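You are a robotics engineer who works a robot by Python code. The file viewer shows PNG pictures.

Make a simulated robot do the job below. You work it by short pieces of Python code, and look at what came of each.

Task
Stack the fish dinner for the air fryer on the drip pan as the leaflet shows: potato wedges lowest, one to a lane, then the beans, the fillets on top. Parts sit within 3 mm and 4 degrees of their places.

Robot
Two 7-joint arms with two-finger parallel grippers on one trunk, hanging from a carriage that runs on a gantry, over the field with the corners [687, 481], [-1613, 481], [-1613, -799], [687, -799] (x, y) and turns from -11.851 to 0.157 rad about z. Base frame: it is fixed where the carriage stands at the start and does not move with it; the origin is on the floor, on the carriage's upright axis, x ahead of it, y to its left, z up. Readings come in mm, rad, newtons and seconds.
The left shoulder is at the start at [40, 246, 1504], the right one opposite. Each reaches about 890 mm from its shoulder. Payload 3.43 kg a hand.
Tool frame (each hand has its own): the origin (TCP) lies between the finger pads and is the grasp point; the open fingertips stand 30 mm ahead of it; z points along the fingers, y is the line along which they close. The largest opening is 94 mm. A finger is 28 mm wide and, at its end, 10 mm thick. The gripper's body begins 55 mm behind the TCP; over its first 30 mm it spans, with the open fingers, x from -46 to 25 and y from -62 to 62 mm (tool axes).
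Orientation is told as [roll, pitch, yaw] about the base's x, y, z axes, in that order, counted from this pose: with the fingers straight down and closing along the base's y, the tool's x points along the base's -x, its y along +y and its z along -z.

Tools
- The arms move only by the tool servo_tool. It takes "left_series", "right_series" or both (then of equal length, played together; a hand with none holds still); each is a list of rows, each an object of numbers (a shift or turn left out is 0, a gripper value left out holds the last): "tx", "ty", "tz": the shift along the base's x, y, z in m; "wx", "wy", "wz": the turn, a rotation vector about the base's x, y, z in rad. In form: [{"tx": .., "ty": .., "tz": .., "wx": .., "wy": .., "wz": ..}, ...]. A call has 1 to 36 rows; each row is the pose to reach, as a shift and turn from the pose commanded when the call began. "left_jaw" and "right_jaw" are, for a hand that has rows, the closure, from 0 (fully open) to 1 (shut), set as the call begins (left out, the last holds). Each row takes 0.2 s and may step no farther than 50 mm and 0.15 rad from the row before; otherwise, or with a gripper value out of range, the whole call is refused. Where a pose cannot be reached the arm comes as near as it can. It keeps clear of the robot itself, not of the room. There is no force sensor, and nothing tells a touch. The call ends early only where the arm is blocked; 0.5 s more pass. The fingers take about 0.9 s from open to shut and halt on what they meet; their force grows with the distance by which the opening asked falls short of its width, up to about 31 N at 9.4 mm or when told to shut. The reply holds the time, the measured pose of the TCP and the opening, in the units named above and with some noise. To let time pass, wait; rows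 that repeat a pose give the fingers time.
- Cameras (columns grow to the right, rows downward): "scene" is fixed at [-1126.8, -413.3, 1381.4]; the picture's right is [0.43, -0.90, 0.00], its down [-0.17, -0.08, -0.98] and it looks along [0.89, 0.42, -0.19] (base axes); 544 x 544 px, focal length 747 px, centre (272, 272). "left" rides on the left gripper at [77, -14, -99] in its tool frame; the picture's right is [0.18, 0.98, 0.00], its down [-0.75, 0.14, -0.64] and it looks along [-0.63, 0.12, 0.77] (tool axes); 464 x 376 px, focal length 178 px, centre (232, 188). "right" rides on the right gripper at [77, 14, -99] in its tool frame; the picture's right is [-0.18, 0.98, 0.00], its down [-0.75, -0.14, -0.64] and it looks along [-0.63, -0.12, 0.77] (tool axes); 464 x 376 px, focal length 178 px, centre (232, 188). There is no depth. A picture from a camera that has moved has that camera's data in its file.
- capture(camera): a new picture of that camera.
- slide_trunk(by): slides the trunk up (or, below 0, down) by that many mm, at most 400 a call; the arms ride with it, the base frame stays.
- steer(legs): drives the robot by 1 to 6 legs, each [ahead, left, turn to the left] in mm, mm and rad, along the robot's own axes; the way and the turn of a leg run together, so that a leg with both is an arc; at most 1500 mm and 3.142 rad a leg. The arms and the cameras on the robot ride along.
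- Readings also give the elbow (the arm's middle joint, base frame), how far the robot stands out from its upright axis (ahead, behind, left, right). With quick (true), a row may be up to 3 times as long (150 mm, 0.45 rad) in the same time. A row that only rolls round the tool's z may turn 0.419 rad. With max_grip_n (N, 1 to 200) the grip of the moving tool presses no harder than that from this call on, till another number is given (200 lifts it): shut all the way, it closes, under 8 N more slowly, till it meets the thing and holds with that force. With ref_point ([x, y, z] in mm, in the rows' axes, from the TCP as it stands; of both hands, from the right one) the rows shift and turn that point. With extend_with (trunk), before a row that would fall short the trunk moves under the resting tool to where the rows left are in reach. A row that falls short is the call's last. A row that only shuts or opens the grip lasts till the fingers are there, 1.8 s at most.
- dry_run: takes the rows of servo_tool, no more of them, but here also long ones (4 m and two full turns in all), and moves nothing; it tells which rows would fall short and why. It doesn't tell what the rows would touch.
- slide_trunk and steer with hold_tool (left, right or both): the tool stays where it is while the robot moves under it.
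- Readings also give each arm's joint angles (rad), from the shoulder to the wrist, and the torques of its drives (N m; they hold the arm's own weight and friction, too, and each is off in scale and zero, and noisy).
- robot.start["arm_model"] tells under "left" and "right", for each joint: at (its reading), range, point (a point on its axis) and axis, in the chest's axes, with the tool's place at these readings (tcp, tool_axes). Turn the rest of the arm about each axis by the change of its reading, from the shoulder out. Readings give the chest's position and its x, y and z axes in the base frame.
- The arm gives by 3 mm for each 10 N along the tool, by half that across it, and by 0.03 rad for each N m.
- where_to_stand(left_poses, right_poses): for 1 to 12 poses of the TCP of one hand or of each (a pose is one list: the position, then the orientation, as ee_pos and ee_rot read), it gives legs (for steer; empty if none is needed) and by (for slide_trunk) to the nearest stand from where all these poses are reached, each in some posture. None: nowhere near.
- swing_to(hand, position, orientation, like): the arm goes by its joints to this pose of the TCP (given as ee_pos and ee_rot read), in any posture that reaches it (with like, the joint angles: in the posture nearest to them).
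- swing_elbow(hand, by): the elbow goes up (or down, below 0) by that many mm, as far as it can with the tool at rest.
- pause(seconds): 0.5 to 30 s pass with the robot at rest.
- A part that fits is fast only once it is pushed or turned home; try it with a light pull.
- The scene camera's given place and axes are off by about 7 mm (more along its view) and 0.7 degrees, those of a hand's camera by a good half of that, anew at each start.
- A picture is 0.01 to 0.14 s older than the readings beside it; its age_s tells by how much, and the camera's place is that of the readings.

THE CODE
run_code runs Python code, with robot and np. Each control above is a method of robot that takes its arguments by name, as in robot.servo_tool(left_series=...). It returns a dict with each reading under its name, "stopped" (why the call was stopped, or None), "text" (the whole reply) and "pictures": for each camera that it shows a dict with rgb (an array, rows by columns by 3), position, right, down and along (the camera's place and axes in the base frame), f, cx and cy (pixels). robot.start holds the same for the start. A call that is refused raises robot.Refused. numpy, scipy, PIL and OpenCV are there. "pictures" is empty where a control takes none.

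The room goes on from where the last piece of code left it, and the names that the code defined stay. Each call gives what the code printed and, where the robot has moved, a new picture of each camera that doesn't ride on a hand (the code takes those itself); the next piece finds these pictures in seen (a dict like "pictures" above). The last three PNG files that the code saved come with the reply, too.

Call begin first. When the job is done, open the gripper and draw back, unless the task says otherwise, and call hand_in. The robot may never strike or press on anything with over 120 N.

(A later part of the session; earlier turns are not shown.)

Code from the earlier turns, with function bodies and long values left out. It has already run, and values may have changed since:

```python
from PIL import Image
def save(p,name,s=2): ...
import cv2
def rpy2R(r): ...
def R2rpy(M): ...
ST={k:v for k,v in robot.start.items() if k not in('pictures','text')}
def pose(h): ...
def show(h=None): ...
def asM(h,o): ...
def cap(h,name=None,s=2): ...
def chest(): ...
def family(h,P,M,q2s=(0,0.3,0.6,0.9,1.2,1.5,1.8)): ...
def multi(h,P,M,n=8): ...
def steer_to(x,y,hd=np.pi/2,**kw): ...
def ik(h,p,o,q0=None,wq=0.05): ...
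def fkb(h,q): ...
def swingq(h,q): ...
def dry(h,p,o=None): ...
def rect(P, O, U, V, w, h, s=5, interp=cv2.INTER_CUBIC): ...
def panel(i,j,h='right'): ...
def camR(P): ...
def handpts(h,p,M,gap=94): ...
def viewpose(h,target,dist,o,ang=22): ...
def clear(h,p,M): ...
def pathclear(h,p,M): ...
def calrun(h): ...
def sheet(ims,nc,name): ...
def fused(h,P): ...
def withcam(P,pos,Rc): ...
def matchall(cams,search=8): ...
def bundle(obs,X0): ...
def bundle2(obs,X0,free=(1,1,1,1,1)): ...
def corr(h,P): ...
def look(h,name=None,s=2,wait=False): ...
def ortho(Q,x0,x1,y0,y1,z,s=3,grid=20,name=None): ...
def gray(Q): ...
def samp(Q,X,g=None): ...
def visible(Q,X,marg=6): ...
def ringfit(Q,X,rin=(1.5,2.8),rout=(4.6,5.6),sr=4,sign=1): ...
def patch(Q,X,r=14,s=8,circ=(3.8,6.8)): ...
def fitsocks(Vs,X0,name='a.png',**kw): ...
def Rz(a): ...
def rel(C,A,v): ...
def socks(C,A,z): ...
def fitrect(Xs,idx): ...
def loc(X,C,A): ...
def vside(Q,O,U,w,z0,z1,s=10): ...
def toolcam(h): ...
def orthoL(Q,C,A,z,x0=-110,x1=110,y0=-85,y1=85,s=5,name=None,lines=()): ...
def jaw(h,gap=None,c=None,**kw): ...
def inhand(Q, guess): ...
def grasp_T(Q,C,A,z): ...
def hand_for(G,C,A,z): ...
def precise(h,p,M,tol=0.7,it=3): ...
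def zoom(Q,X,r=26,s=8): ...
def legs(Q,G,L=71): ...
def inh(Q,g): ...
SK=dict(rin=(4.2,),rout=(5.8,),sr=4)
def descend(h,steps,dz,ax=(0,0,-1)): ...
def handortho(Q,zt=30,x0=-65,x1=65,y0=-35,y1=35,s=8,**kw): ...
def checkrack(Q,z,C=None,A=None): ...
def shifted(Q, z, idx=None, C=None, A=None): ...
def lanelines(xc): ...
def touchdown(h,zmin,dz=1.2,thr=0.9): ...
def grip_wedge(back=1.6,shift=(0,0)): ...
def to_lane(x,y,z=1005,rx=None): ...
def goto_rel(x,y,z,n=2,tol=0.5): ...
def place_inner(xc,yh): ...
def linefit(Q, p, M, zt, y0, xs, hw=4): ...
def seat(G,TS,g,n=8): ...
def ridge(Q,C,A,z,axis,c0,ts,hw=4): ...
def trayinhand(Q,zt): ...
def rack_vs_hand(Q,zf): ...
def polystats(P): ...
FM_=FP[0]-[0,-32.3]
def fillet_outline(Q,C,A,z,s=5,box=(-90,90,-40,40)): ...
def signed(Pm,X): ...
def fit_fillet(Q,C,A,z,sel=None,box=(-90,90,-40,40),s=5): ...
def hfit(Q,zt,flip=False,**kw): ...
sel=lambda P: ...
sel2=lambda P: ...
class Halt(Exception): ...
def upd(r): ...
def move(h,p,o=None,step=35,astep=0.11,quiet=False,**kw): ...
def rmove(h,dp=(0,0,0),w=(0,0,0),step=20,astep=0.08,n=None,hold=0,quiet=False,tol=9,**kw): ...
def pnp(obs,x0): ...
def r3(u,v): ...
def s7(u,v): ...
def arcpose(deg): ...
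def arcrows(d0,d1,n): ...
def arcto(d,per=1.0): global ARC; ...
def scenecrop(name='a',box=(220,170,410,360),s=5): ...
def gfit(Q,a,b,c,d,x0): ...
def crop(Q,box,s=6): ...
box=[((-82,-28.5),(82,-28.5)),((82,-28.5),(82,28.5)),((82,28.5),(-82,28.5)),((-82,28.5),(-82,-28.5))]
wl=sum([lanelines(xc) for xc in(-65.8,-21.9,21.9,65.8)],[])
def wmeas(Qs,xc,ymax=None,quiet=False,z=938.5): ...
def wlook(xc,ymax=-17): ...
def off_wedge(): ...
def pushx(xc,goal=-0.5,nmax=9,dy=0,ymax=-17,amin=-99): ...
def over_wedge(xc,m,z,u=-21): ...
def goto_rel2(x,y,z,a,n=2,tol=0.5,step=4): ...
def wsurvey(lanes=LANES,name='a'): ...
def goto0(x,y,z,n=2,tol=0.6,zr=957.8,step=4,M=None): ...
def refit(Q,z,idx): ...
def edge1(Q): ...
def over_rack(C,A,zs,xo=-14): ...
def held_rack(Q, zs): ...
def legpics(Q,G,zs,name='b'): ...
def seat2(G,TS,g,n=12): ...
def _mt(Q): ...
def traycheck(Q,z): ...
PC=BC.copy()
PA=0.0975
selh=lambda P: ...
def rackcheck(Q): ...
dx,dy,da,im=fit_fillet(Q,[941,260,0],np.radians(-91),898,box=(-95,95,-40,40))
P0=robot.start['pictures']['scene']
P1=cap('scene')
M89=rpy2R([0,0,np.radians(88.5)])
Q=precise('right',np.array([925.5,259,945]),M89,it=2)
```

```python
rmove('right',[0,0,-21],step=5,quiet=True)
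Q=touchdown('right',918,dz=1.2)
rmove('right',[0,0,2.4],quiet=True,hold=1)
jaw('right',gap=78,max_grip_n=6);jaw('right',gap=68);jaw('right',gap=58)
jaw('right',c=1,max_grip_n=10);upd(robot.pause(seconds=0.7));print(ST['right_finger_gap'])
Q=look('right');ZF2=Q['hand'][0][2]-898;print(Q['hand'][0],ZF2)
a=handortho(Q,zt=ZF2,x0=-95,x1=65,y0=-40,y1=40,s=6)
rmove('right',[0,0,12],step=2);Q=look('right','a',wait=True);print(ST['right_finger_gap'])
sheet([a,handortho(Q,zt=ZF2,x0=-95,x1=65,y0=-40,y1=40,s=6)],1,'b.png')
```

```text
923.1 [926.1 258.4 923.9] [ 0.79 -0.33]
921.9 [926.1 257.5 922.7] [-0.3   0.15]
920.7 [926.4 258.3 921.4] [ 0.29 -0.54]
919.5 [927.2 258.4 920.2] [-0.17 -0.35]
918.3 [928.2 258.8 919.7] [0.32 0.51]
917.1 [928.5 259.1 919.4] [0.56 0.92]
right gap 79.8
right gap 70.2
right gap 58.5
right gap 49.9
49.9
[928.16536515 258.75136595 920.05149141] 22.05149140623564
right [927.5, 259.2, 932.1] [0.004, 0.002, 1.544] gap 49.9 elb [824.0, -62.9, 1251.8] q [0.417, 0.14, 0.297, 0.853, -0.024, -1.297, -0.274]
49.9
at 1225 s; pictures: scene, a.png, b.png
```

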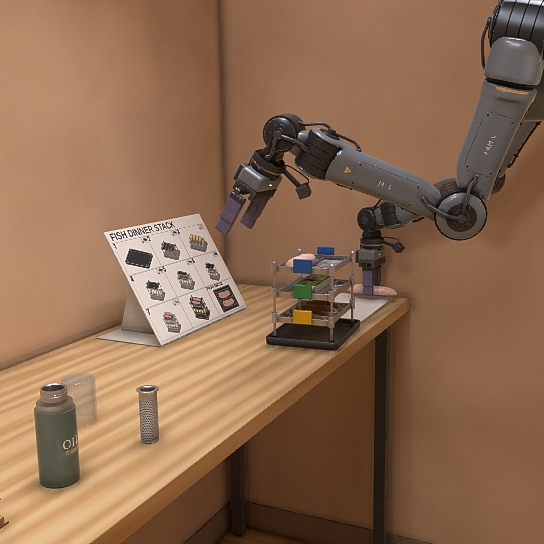

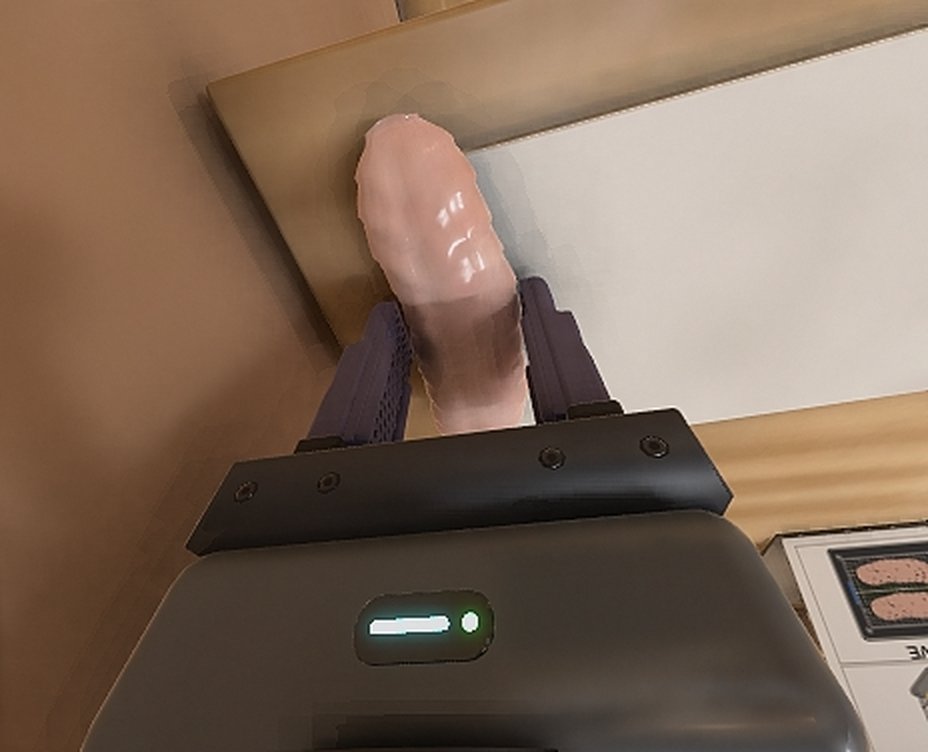

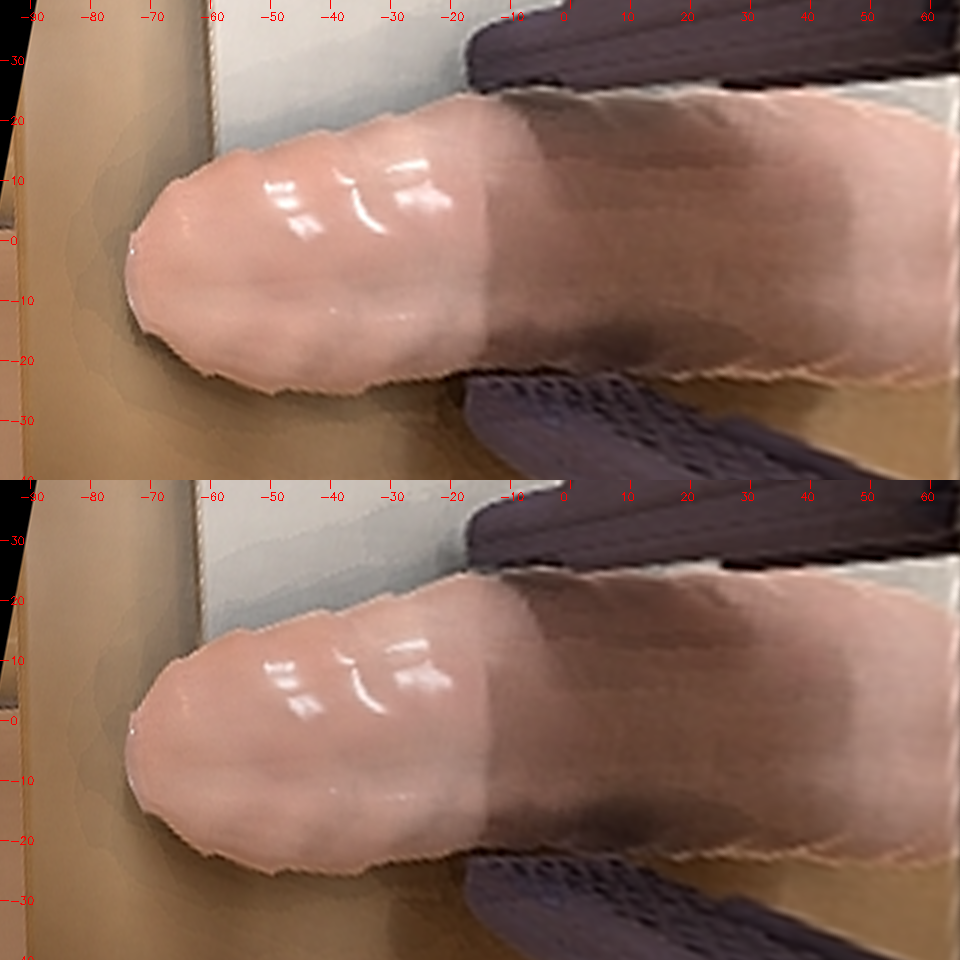

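```python
move('right',[785,275,938],M89,step=10)
M182=rpy2R([0,0,np.radians(182)])
dry('right',[785,275,938],M182);print(ik('right',[785,275,922],M182))
```

```text
right [783.2, 275.5, 936.1] [0.004, 0.002, 1.542] gap 49.9 elb [762.5, -68.1, 1246.5] q [0.391, -0.009, 0.058, 0.939, 0.113, -1.33, -0.131]
every row is in reach
(array([ 0.54799763,  0.22247277, -0.30086352,  0.70301631, -0.76304182,
       -1.06609791, -0.75401601]), np.float64(0.0), np.float64(0.62), array([ 831.,  -25., 1276.]))
at 1229 s; pictures: scene
```

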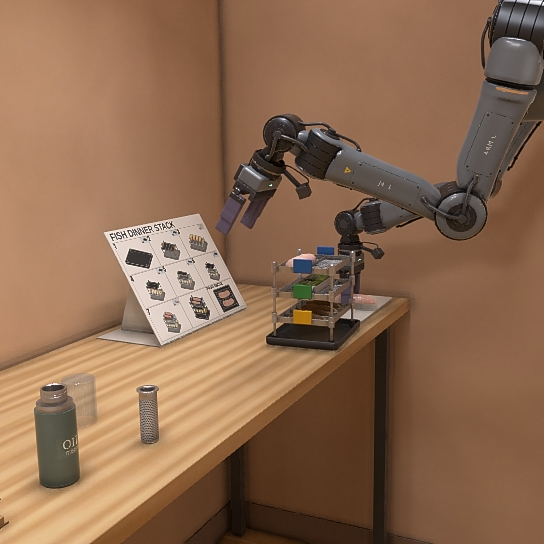

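```python
for a in (120,152,182):
    move('right',[785,275,938],[0,0,np.radians(a)],astep=0.07)
    assert ST['right_elbow'][0]<880
rmove('right',[0,0,-13],step=4,quiet=True)
Q=touchdown('right',917.5,dz=1.2)
rmove('right',[0,0,2.2],quiet=True,hold=1)
Q=look('right','a');F2h=Q['hand'];print(ST['right_finger_gap'])
```

```text
right [784.4, 274.9, 939.9] [-0.007, -0.001, 2.096] gap 49.9 elb [782.5, -71.9, 1242.1] q [0.379, 0.049, 0.014, 0.963, -0.154, -1.337, -0.405]
right [785.8, 274.8, 937.4] [-0.001, 0.003, 2.654] gap 49.9 elb [799.2, -64.1, 1250.2] q [0.41, 0.108, -0.031, 0.911, -0.421, -1.3, -0.686]
right [787.2, 273.2, 937.3] [0.007, 0.0, -3.11] gap 49.9 elb [815.7, -51.0, 1254.5] q [0.449, 0.157, -0.096, 0.864, -0.614, -1.251, -0.991]
924.8 [785.7 274.5 923.5] [-1.3   0.17]
923.6 [785.8 275.  922. ] [-1.37  0.31]
922.4 [785.6 274.7 922.2] [-1.16  0.54]
921.2 [786.  274.3 920. ] [-1.04  0.08]
920.0 [786.1 274.4 919.6] [0.2  0.65]
918.8 [786.1 274.4 919.6] [1.63 1.13]
49.9
at 1240 s; pictures: scene, a.png
```

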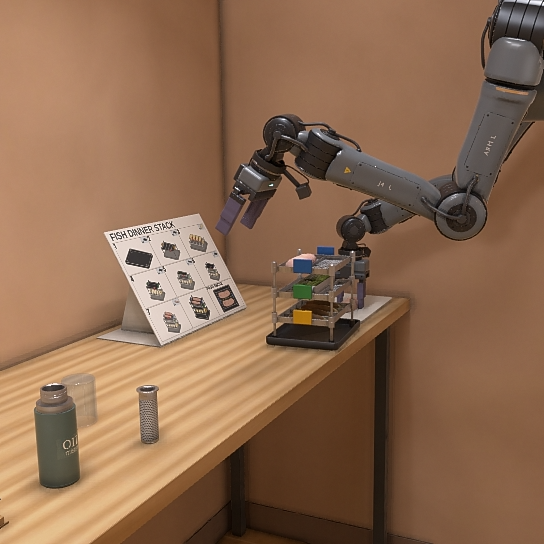

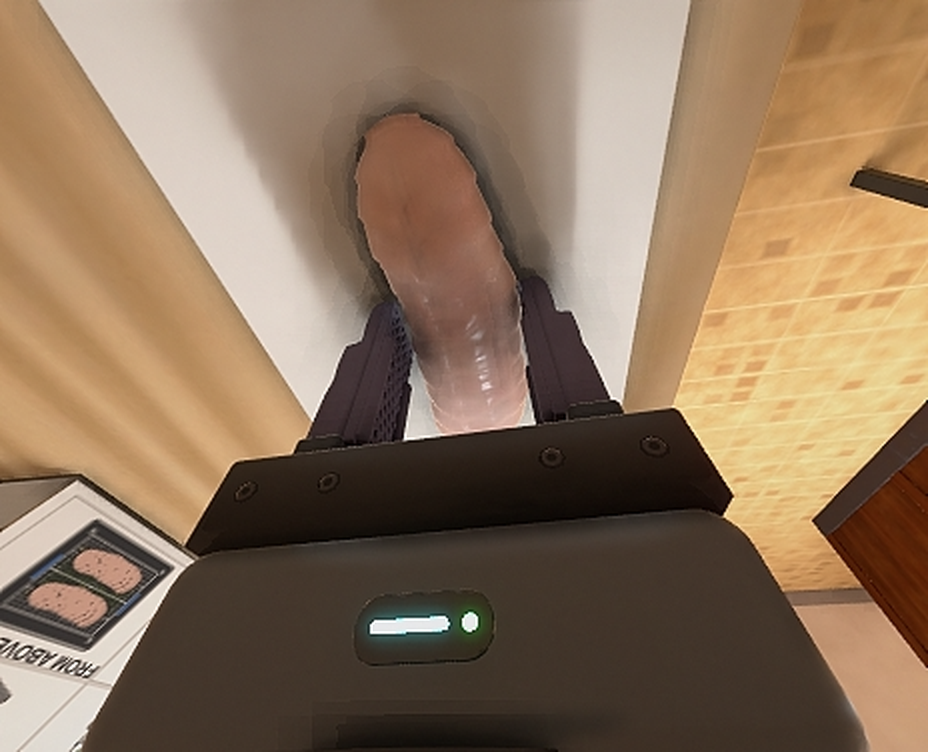

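```python
jaw('right',gap=66)
rmove('right',[0,0,50],step=8)
for a in (130,85,40,3):
    move('right',[786,274,972],[0,0,np.radians(a)],astep=0.09)
    assert ST['right_elbow'][0]<880
Q=look('right','a',wait=True)
dx,dy,da,im=hfit(Q,Q['hand'][0][2]-898,box=(-95,95,-32,32));Image.fromarray(im).save('b.png')
```

```text
right gap 65.7
right [785.8, 274.4, 970.7] [-0.002, -0.001, -3.106] gap 65.7 elb [812.2, -57.3, 1248.5] q [0.417, 0.14, -0.016, 0.995, -0.714, -1.363, -0.944]
right [786.2, 274.9, 970.8] [0.007, 0.004, 2.272] gap 65.7 elb [784.3, -75.1, 1236.8] q [0.361, 0.056, 0.049, 1.079, -0.311, -1.445, -0.457]
right [786.0, 273.1, 972.8] [-0.004, -0.003, 1.482] gap 65.7 elb [768.6, -82.0, 1237.8] q [0.342, 0.005, 0.037, 1.114, 0.079, -1.452, -0.021]
right [786.9, 274.9, 971.8] [0.001, 0.001, 0.699] gap 65.7 elb [745.9, -73.0, 1240.0] q [0.375, -0.051, 0.047, 1.068, 0.456, -1.424, 0.396]
right [785.9, 272.2, 971.6] [-0.001, -0.004, 0.047] gap 65.7 elb [732.7, -58.6, 1254.0] q [0.424, -0.11, 0.089, 1.005, 0.763, -1.367, 0.737]
dx,dy,deg,grow [0.8  3.32 2.55 2.46] med 0.51
at 1253 s; pictures: scene, a.png, b.png
```

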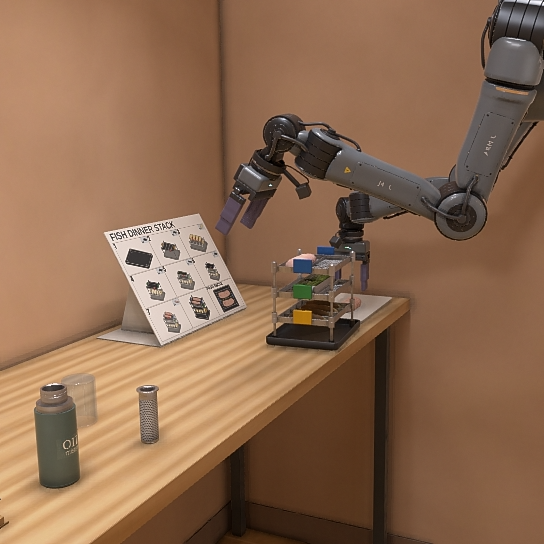

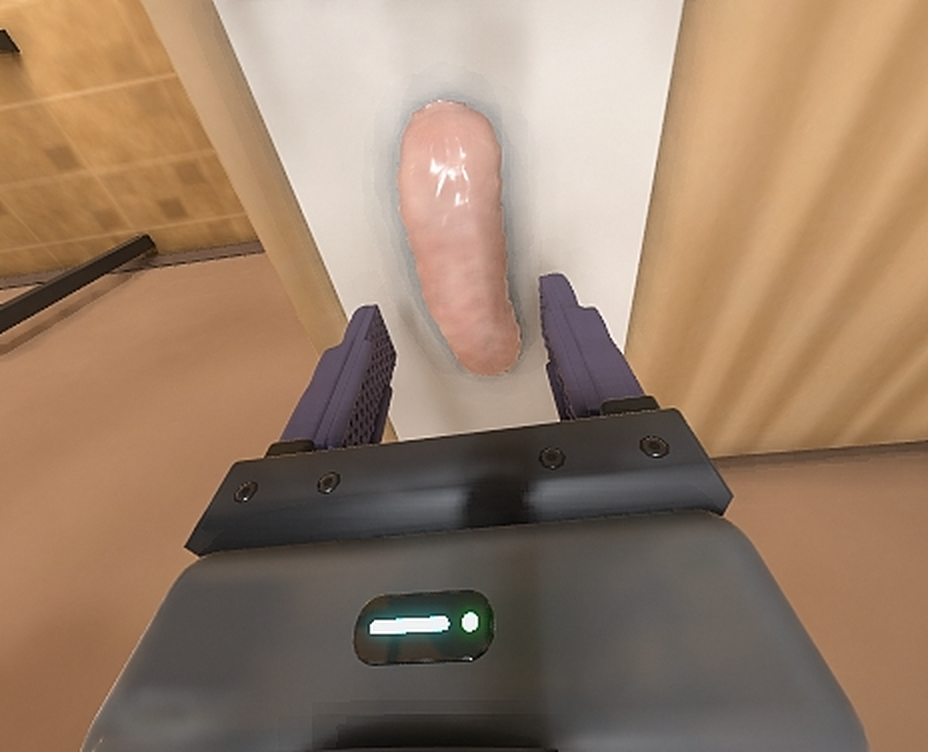

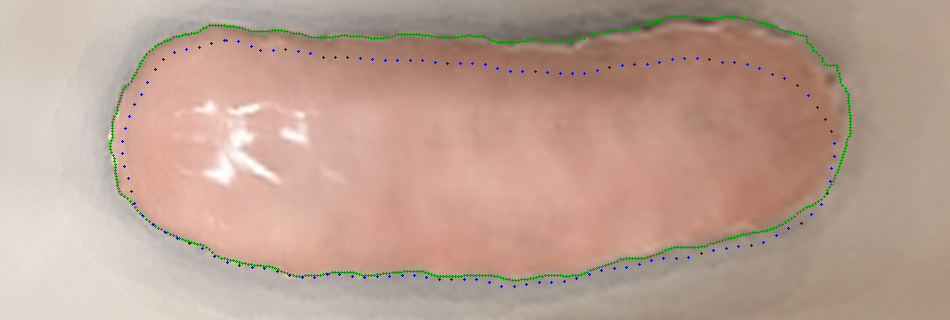

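```python
rmove('right',[0,1.2,-48],[0,0.004,0.015],step=7)
Q=touchdown('right',917.5,dz=1.2)
rmove('right',[0,0,2.2],quiet=True,hold=1)
jaw('right',c=1,max_grip_n=10);upd(robot.pause(seconds=0.7));print(ST['right_finger_gap'])
Q=look('right');ZF=Q['hand'][0][2]-898;print(Q['hand'][0],ZF,R2rpy(Q['hand'][1]));RP=R2rpy(Q['hand'][1])
r0=hfit(Q,ZF,sel=selh,box=(-95,60,-32,32))
rmove('right',[0,0,12],step=2,quiet=True);Q=look('right',wait=True);print(ST['right_finger_gap'])
r1=hfit(Q,ZF,sel=selh,box=(-95,60,-32,32))
assert ST['right_finger_gap']>47
rmove('right',[0,0,70],step=12);Q=look('right','a',wait=True)
r2=hfit(Q,ZF,sel=selh,box=(-95,60,-32,32));sheet([r0[3],r1[3],r2[3]],1,'b.png')
```

```text
right [785.5, 274.2, 925.8] [0.005, 0.0, 0.066] gap 65.7 elb [723.7, -39.9, 1262.5] q [0.478, -0.133, 0.225, 0.806, 0.611, -1.182, 0.789]
924.7 [784.  272.9 923. ] [-1.18 -0.07]
923.5 [784.6 274.1 922. ] [-1.12 -0.15]
922.3 [784.  274.8 921.4] [-1.07  0.1 ]
921.1 [784.2 274.7 920. ] [-1.23  0.55]
919.9 [784.8 275.9 919.1] [0.63 0.63]
918.7 [784.7 276.4 919.1] [2.04 1.96]
right gap 50.2
50.2
[783.56101419 275.92326892 920.22487445] 22.224874450734205 [-0.00042164 -0.00072595  0.06852266]
dx,dy,deg,grow [-0.43  0.98 -0.35  1.52] med 0.4
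50.2
dx,dy,deg,grow [-0.71 -0.07 -1.84  1.48] med 0.39
right [782.9, 274.6, 1000.7] [-0.001, -0.001, 0.068] gap 50.2 elb [738.1, -61.5, 1247.5] q [0.414, -0.077, 0.007, 1.091, 0.836, -1.471, 0.695]
dx,dy,deg,grow [-0.09  1.54  0.5   1.87] med 0.43
at 1266 s; pictures: scene, a.png, b.png
```

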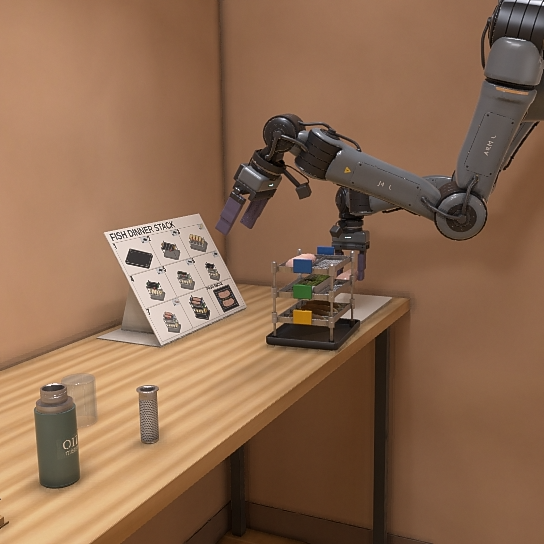

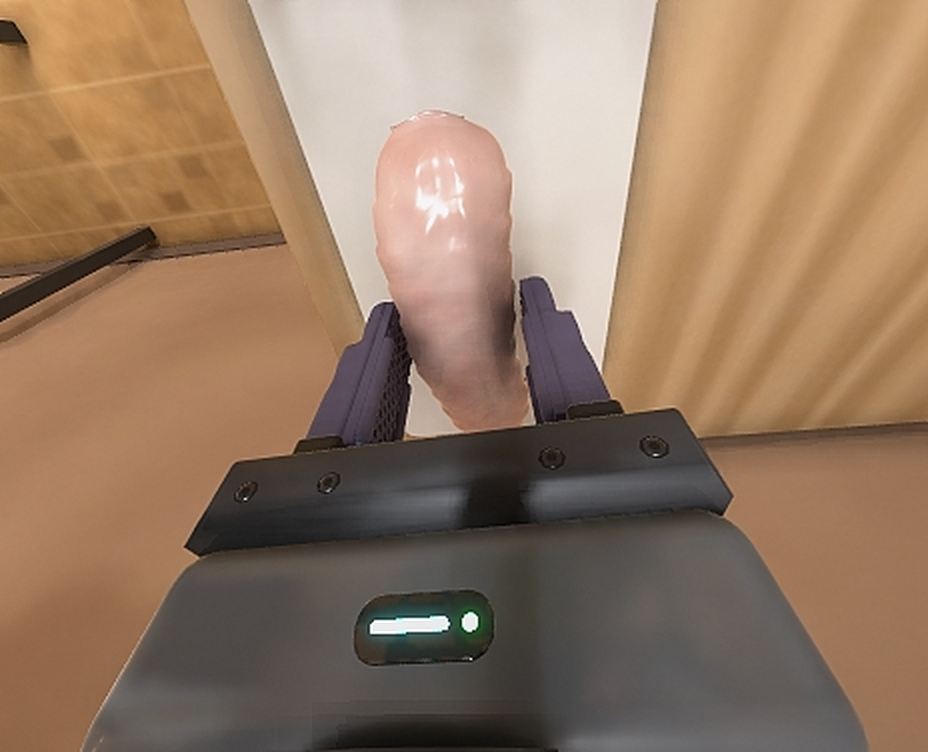

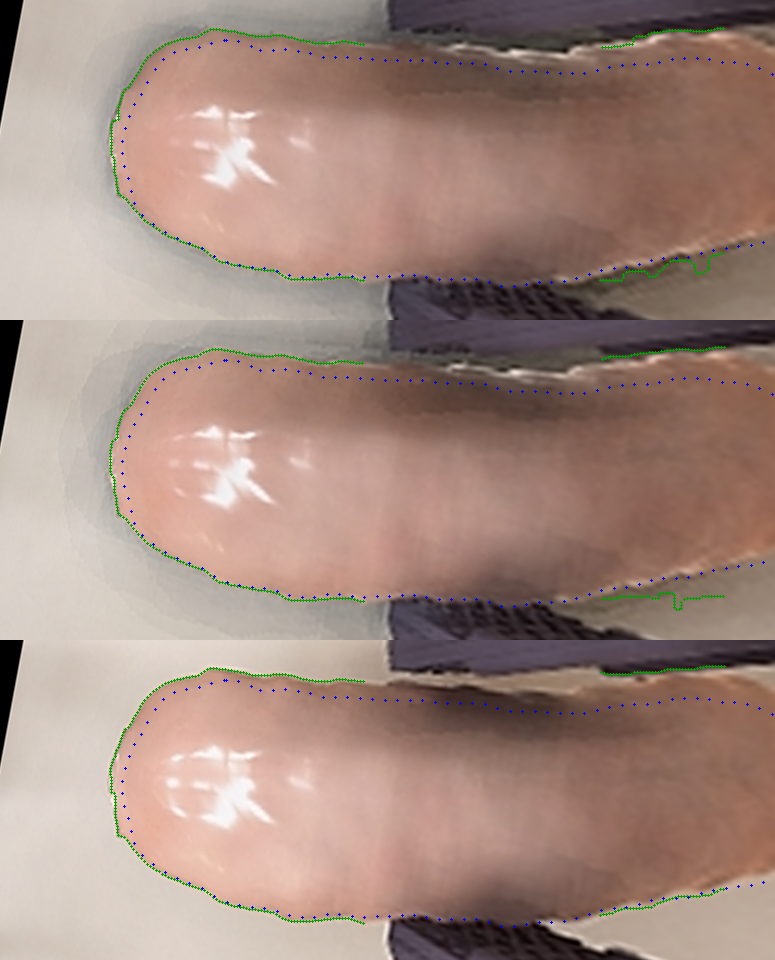

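```python
for z in (1050,1095,1126):
    move('right',[775,270,z],[0,0,0.075],step=12)
    assert ST['right_elbow'][0]<870
Q=look('right',wait=True);print(ST['right_finger_gap']);r2=hfit(Q,ZF,sel=selh,box=(-95,60,-32,32))
```

```text
right [776.5, 270.7, 1049.9] [-0.001, -0.001, 0.068] gap 50.2 elb [767.6, -66.1, 1243.9] q [0.394, 0.026, -0.188, 1.255, 0.955, -1.688, 0.719]
right [776.2, 270.2, 1095.3] [0.0, 0.0, 0.075] gap 50.2 elb [796.6, -59.2, 1247.5] q [0.412, 0.131, -0.314, 1.375, 0.979, -1.862, 0.782]
right [775.1, 268.6, 1126.0] [0.0, 0.0, 0.075] gap 50.2 elb [818.9, -59.3, 1254.3] q [0.433, 0.195, -0.379, 1.454, 0.97, -1.969, 0.841]
50.2
dx,dy,deg,grow [0.77 2.47 2.2  2.04] med 0.51
at 1270 s; pictures: scene
```

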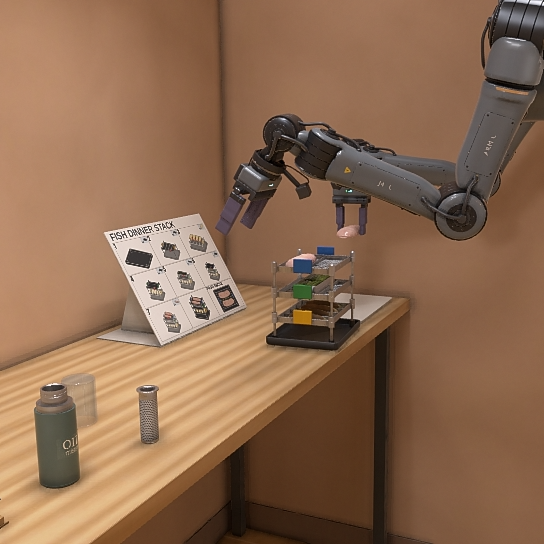

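```python
steer_to(518,-315)
assert pose('right')[0][2]>1122
steer_to(262,-315);show()
assert ST['right_finger_gap']>47
Mf=rpy2R([0,0,PA-0.009])
move('right',rel(PC,PA,[0.3,-33.8,1122]),Mf,step=4,astep=0.03)
Q=goto0(0.3,-33.8,1112,zr=1077.6,M=Mf,n=2);rackcheck(Q);save(Q,'a.png')
```

```text
robot [516.5, -315.0, 1.573] [516.7, -316.1, 1543.1]
robot [263.9, -314.0, 1.574] [265.2, -314.2, 1544.3]
left [-65.9, 243.3, 1209.1] [0.003, -0.547, 1.572] gap 94.2 elb [47.0, -164.2, 1223.5] q [0.241, -0.11, 0.347, 1.89, -0.218, -1.562, -0.143]
right [522.9, 218.6, 1126.5] [0.0, 0.0, 0.074] gap 50.2 elb [567.4, -107.9, 1251.8] q [0.433, 0.197, -0.377, 1.454, 0.97, -1.969, 0.841]
right [506.1, 229.6, 1121.6] [-0.003, 0.0, 0.092] gap 50.2 elb [552.7, -99.5, 1250.9] q [0.463, 0.152, -0.38, 1.395, 0.958, -1.934, 0.84]
  socket 0 [-0.3  0.4  0. ] 0.48
[-1.0000e-01 -3.3200e+01  1.1121e+03] [-0.2  0.   0. ] [22.94, -0.36, 2.33, 6.85, -0.09, 0.11, 0.01]
frame [[0.038, -61.87, 0.59], [-0.003, 62.87, 0.09], [-0.001, -89.36, 0.04]]
at 1278 s; pictures: scene, a.png
```

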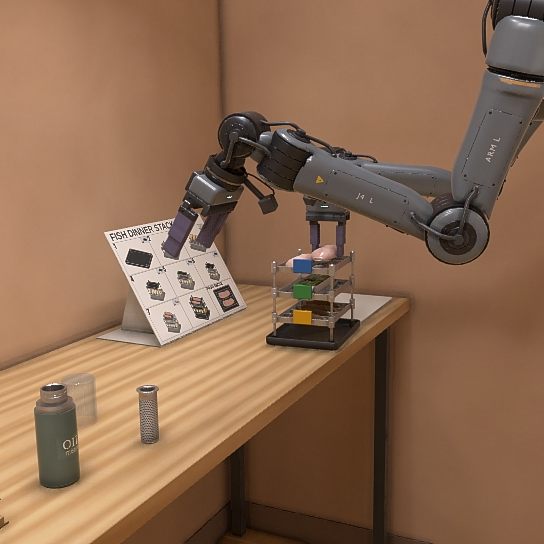

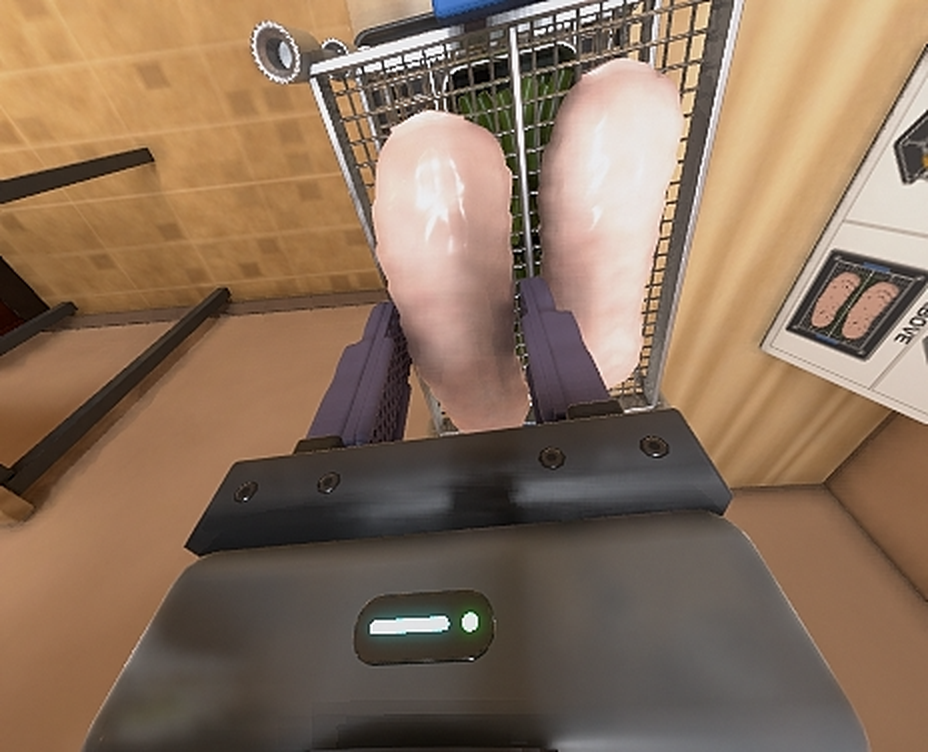

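```python
Q=goto0(0.3,-33.8,1100.5,zr=1077.6,M=Mf,n=1,step=3)
for i in range(4):
    Q=shifted(look('right',wait=True),1077.6);h=loc(Q['hand'][0],PC,PA);print(h,R2rpy(Q['hand'][1])[2]-PA)
    if abs(h[1]+33.8)<0.6 and abs(h[0]-0.4)<0.7 and h[2]<1100.6: break
    rmove('right',Rz(PA)@[0.8*(0.4-h[0]),0.8*(-33.8-h[1]),0.6*(1099.7-h[2])],quiet=True,hold=1)
print(ST['right_joint torques'])
jaw('right',gap=55);upd(robot.pause(seconds=0.5))
Q=shifted(look('right'),1077.6);print(loc(Q['hand'][0],PC,PA));save(Q,'a.png')
rmove('right',[0,0,29],step=5)
jaw('right',gap=94)
Q=shifted(look('right',wait=True),1077.6);rackcheck(Q)
r=fit_fillet(Q,rel(PC,PA,[0,-32.3,0]),PA,1065.7,box=(-95,95,-36,32));Image.fromarray(r[3]).save('b.png')
```

```text
socket 0 [0.2 0.  0. ] 0.54
[ 7.0000e-01 -3.3800e+01  1.1005e+03] [-0.2  0.   0. ] [22.97, 0.11, 1.8, 7.16, -0.14, 0.18, 0.02]
[ 8.0000e-01 -3.3800e+01  1.1005e+03] -0.008277007599336028
[23.17, -0.2, 2.18, 7.1, -0.16, 0.14, 0.01]
right gap 55.1
[ 8.0000e-01 -3.3800e+01  1.1005e+03]
right [509.4, 230.5, 1129.7] [-0.004, 0.0, 0.089] gap 55.1 elb [556.9, -96.4, 1258.2] q [0.466, 0.168, -0.384, 1.414, 0.948, -1.958, 0.852]
right gap 94.0
frame [[0.001, -64.34, 0.04], [-0.006, 62.5, 0.08], [-0.001, -89.52, 0.02]]
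dx,dy,deg,grow [ 0.15 -0.1   1.01  1.91] med 0.96
at 1287 s; pictures: scene, a.png, b.png
```

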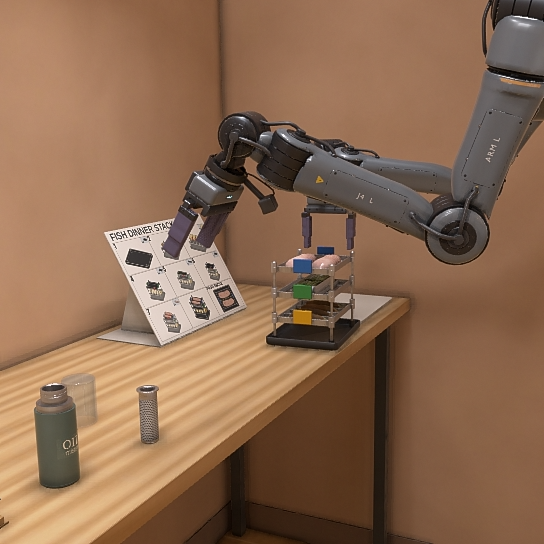

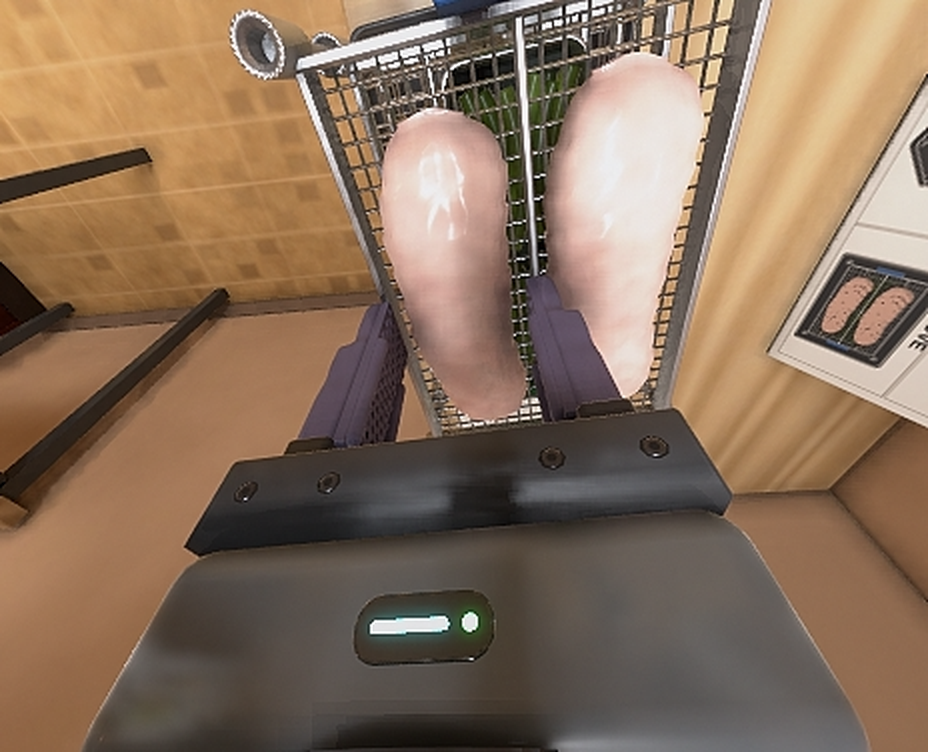

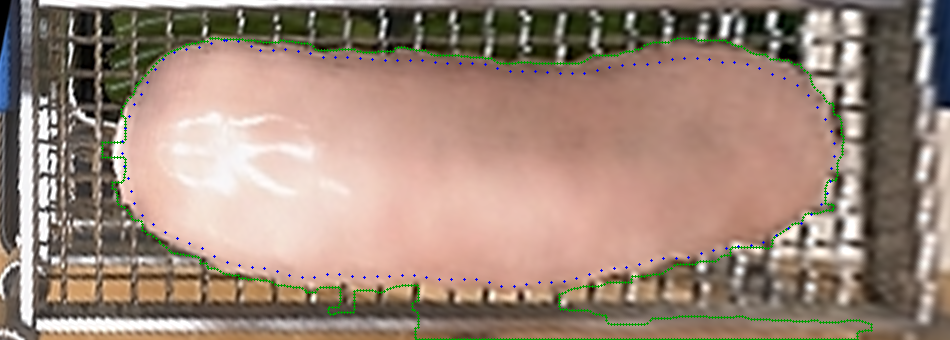

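```python
move('right',rel(PC,PA,[-15,-10,1131]),[0,0,PA],step=10,quiet=True);Vb=look('right',wait=True)
move('right',rel(PC,PA,[85,-12,1131]),[0,0,PA],step=15,quiet=True);Vc=look('right',wait=True)
move('right',rel(PC,PA,[120,-5,1131]),[0,0,PA],step=15);Va=look('right',wait=True)
X=socks(PC,PA,1077.6);r=[ringfit(Vb,X[0],**SK),ringfit(Va,X[1],**SK),ringfit(Va,X[2],**SK),ringfit(Vb,X[3],**SK)]
print(fitrect([a for a,b in r],[0,1,2,3]),PC,PA)
def withmodel(Q):
    im=orthoL(Q,PC,PA,1065.7,-105,105,-75,75,s=5)
    for y0 in(-32.3,31.3):
        for q in FM_[::10]: cv2.circle(im,(int((q[0]+105)*5),int((75-q[1]-y0)*5)),1,(0,0,255),-1)
    return im
Image.fromarray(withmodel(shifted(Vb,1077.6))).save('a.png');Image.fromarray(withmodel(shifted(Vc,1077.6))).save('b.png')
sheet([orthoL(shifted(Vb,1077.6),PC,PA,1025,-110,-30,-45,45,s=7,lines=box),orthoL(shifted(Va,1077.6),PC,PA,1025,30,110,-45,45,s=7,lines=box)],2,'c.png')
```

```text
right [623.6, 272.5, 1130.4] [-0.003, 0.005, 0.1] gap 94.0 elb [564.7, -63.6, 1281.7] q [0.588, 0.164, -0.075, 1.157, 0.81, -1.822, 0.646]
C [503.26 264.03] A 0.0981 res [[0.3, 0.0], [-0.6, -0.3], [-0.1, 0.4], [0.3, -0.2]]
(array([503.25833333, 264.025     ,   0.        ]), np.float64(0.0981392302275272)) [503.43333333 263.8          0.        ] 0.0975
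at 1293 s; pictures: scene, a.png, b.png, c.png
```

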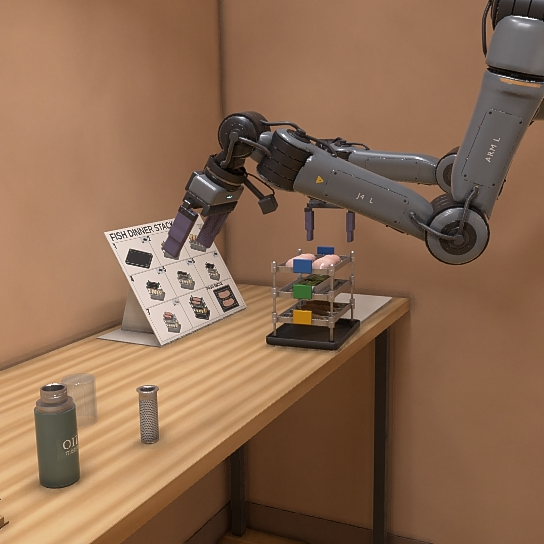

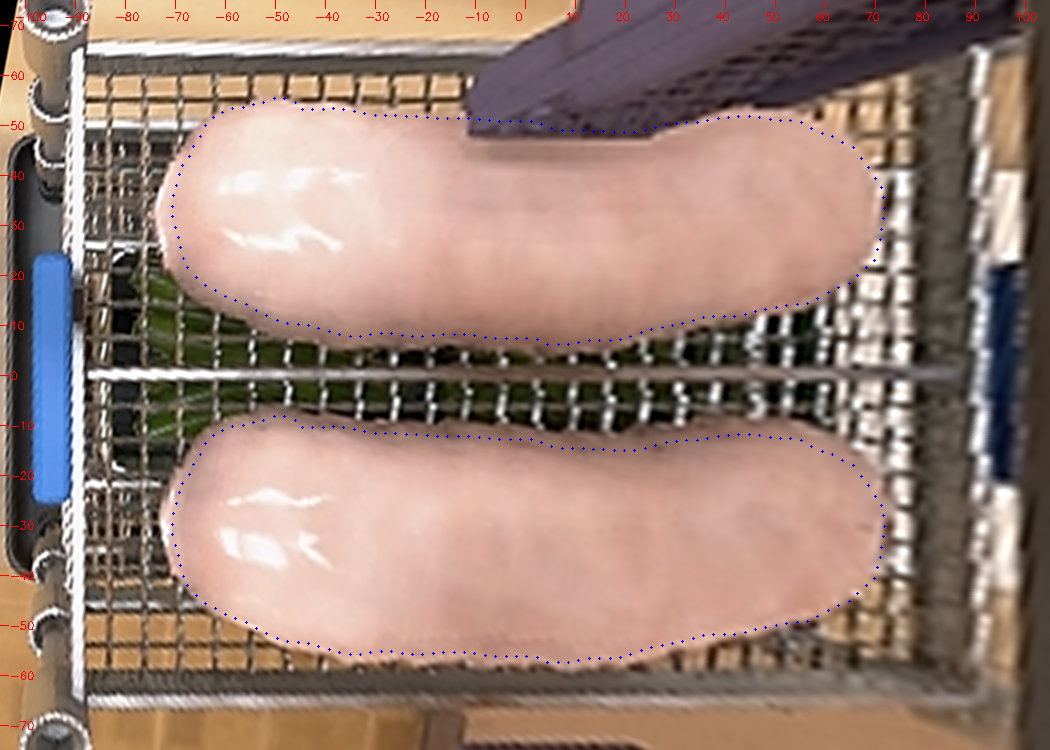

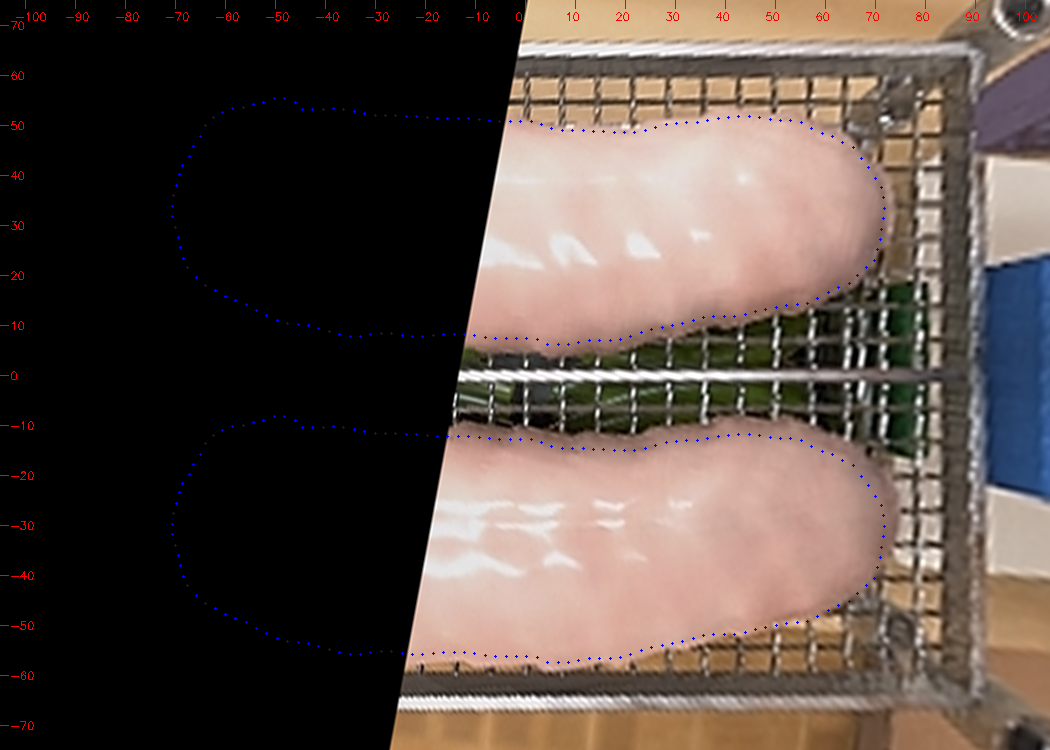

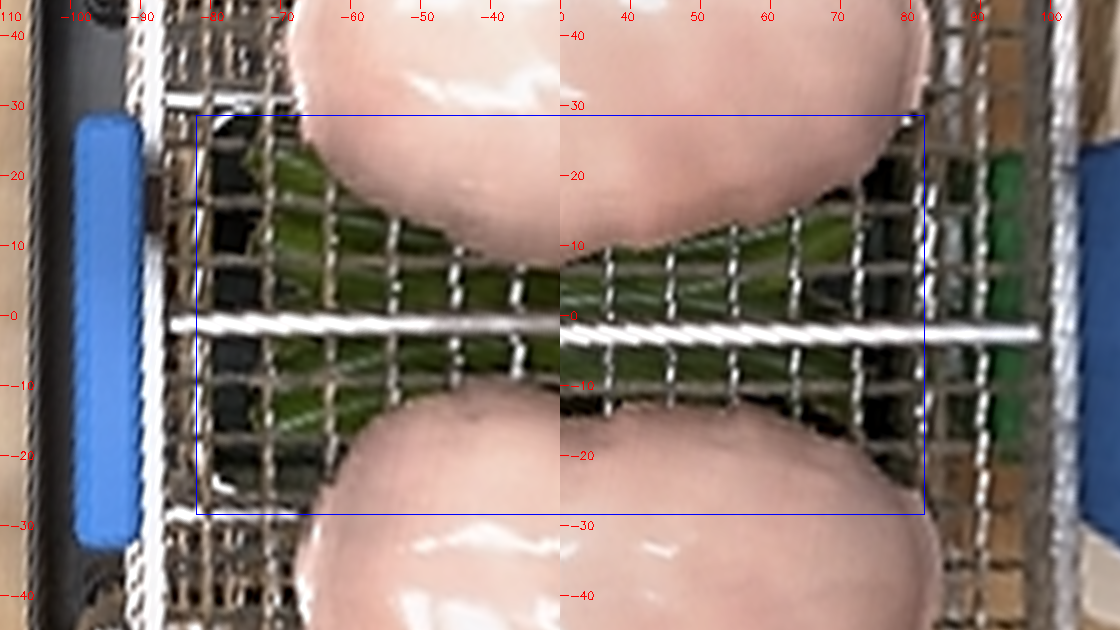

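```python
move('right',[560,235,1131],[0,0,PA],step=15,quiet=True)
steer_to(290,-500);show()
move('right',[590,50,1000],[0,0,PA],step=15)
jaw('right',gap=10)
S1=look('right','a',wait=True)
move('right',[525,45,1000],[0,0,PA],step=15);S2=look('right',wait=True)
ims=[]
for Q_ in(S2,S1):
    checkrack(Q_,957.8);ims.append(orthoL(shifted(Q_,957.8),PC,PA,938.5,-105,105,-80,10,s=6,lines=wl))
sheet(ims,1,'b.png')
```

```text
robot [290.1, -497.4, 1.577] [290.8, -500.1, 1543.6]
left [-41.8, 55.6, 1209.6] [0.002, -0.549, 1.574] gap 94.2 elb [70.4, -352.6, 1224.0] q [0.239, -0.11, 0.347, 1.89, -0.218, -1.56, -0.143]
right [584.9, 48.7, 1128.6] [0.001, -0.005, 0.102] gap 94.0 elb [594.4, -284.7, 1256.9] q [0.457, 0.19, -0.264, 1.395, 0.888, -1.932, 0.775]
right [588.6, 51.5, 1000.4] [0.001, -0.005, 0.102] gap 94.0 elb [522.3, -281.6, 1254.4] q [0.456, -0.045, 0.077, 1.037, 0.757, -1.456, 0.667]
right gap 10.0
right [525.4, 44.9, 1001.9] [-0.001, 0.003, 0.097] gap 10.0 elb [499.2, -290.2, 1251.1] q [0.431, -0.105, -0.038, 1.063, 0.841, -1.466, 0.717]
  socket 1 [-1.5  0.5  0. ] 0.32
at 1307 s; pictures: scene, a.png, b.png
```

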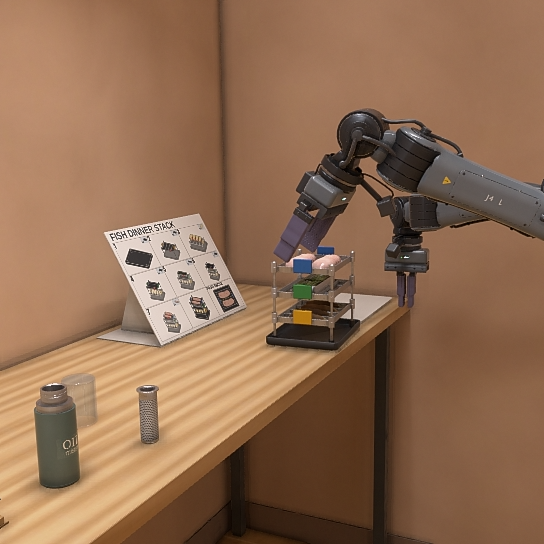

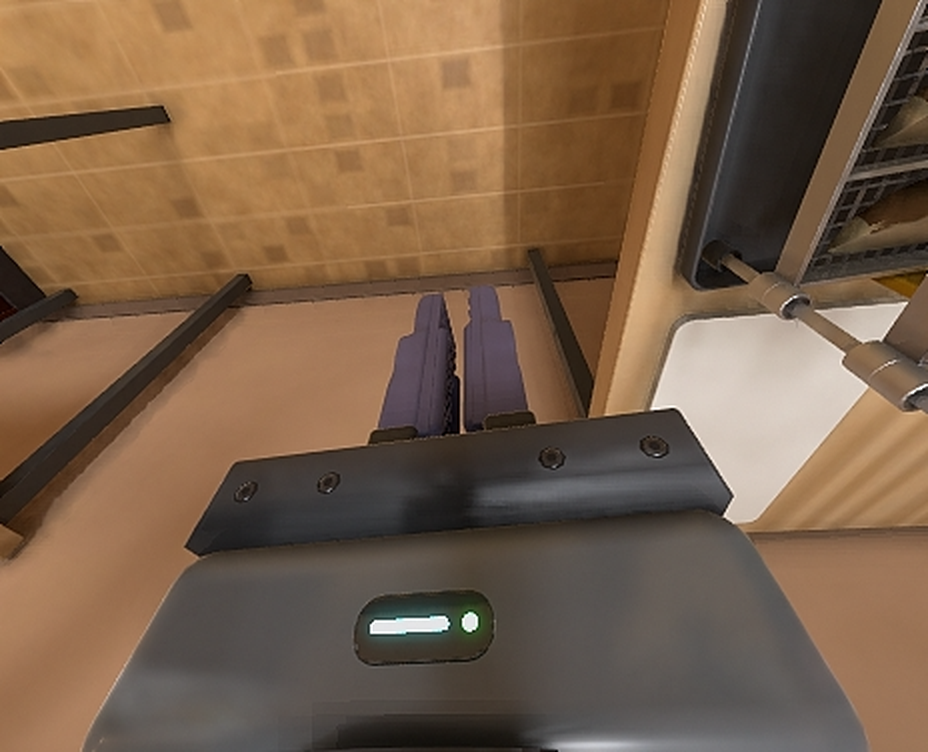

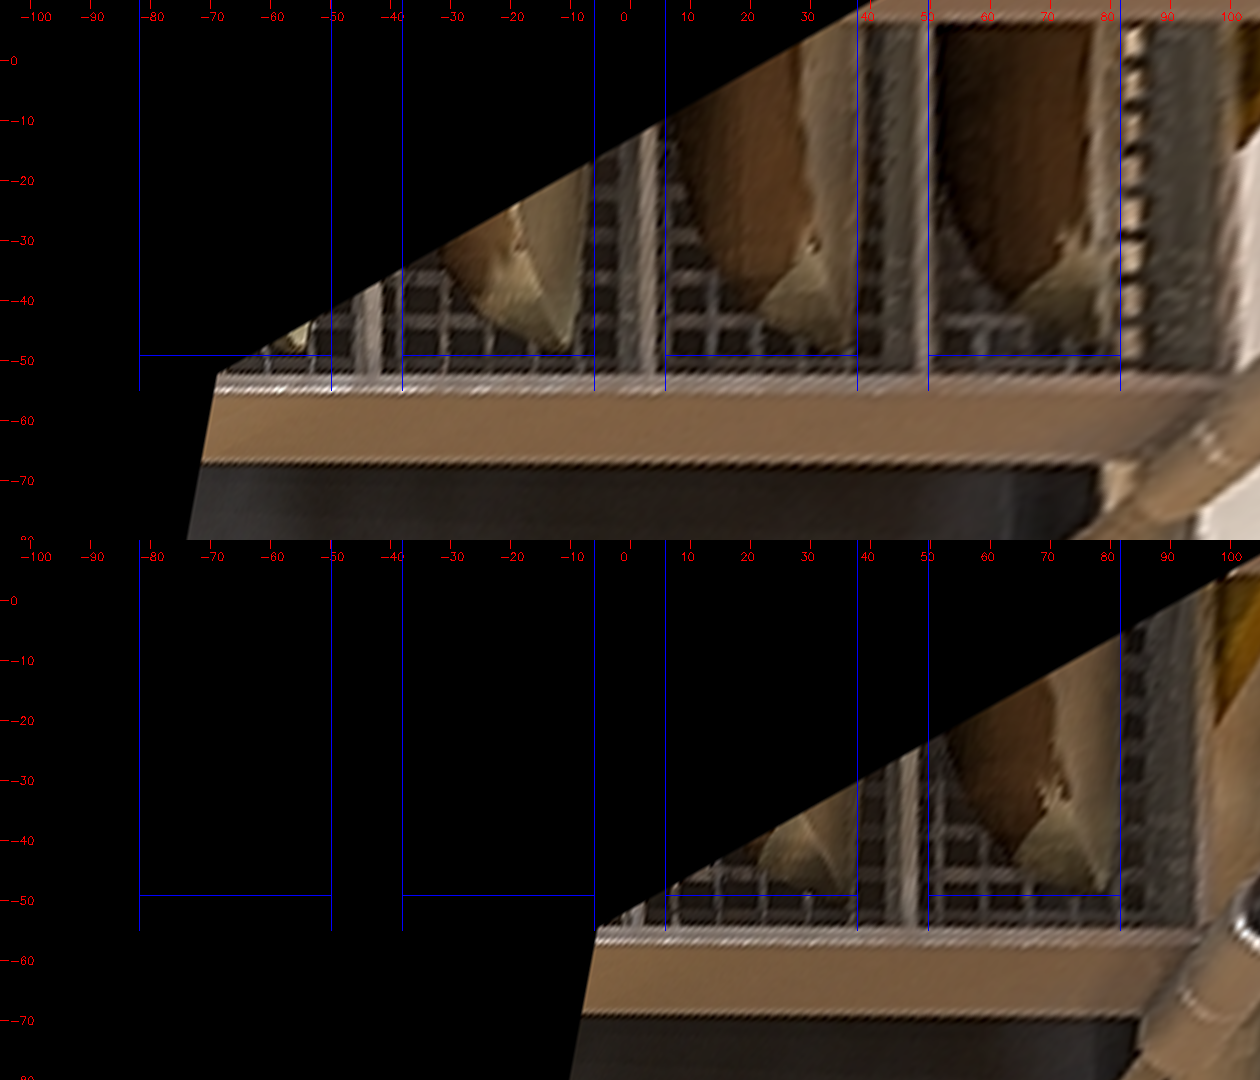

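```python
jaw('right',gap=94,max_grip_n=200)
move('right',[500,45,1000],[0,0,1.0],step=15,astep=0.09)
S3=look('right','a',wait=True)
im=orthoL(refit(S3,957.8,(0,)),PC,PA,938.5,-105,105,-80,20,s=6,lines=wl,name='b')
move('right',[520,45,1020],[0,0,0.1],step=15,astep=0.09,quiet=True)
steer_to(290,-680);show()
upd(robot.pause(seconds=3))
P1=cap('scene');sheet([crop(P_,(0,190,430,544),2) for P_ in(P0,P1)],1,'c.png')
```

```text
right gap 93.9
right [499.1, 44.7, 997.8] [0.001, 0.002, 1.002] gap 93.9 elb [512.5, -307.2, 1239.4] q [0.368, -0.068, -0.098, 1.14, 0.438, -1.508, 0.251]
robot [287.9, -683.7, 1.575] [289.9, -681.3, 1543.5]
left [-43.6, -123.7, 1209.2] [0.002, -0.549, 1.572] gap 94.2 elb [71.2, -529.8, 1223.6] q [0.239, -0.11, 0.347, 1.89, -0.218, -1.56, -0.143]
right [518.4, -138.5, 1020.4] [0.0, 0.001, 0.1] gap 93.9 elb [505.1, -477.3, 1246.8] q [0.417, -0.079, -0.113, 1.131, 0.88, -1.539, 0.728]
at 1320 s; pictures: scene, a.png, b.png, c.png
```

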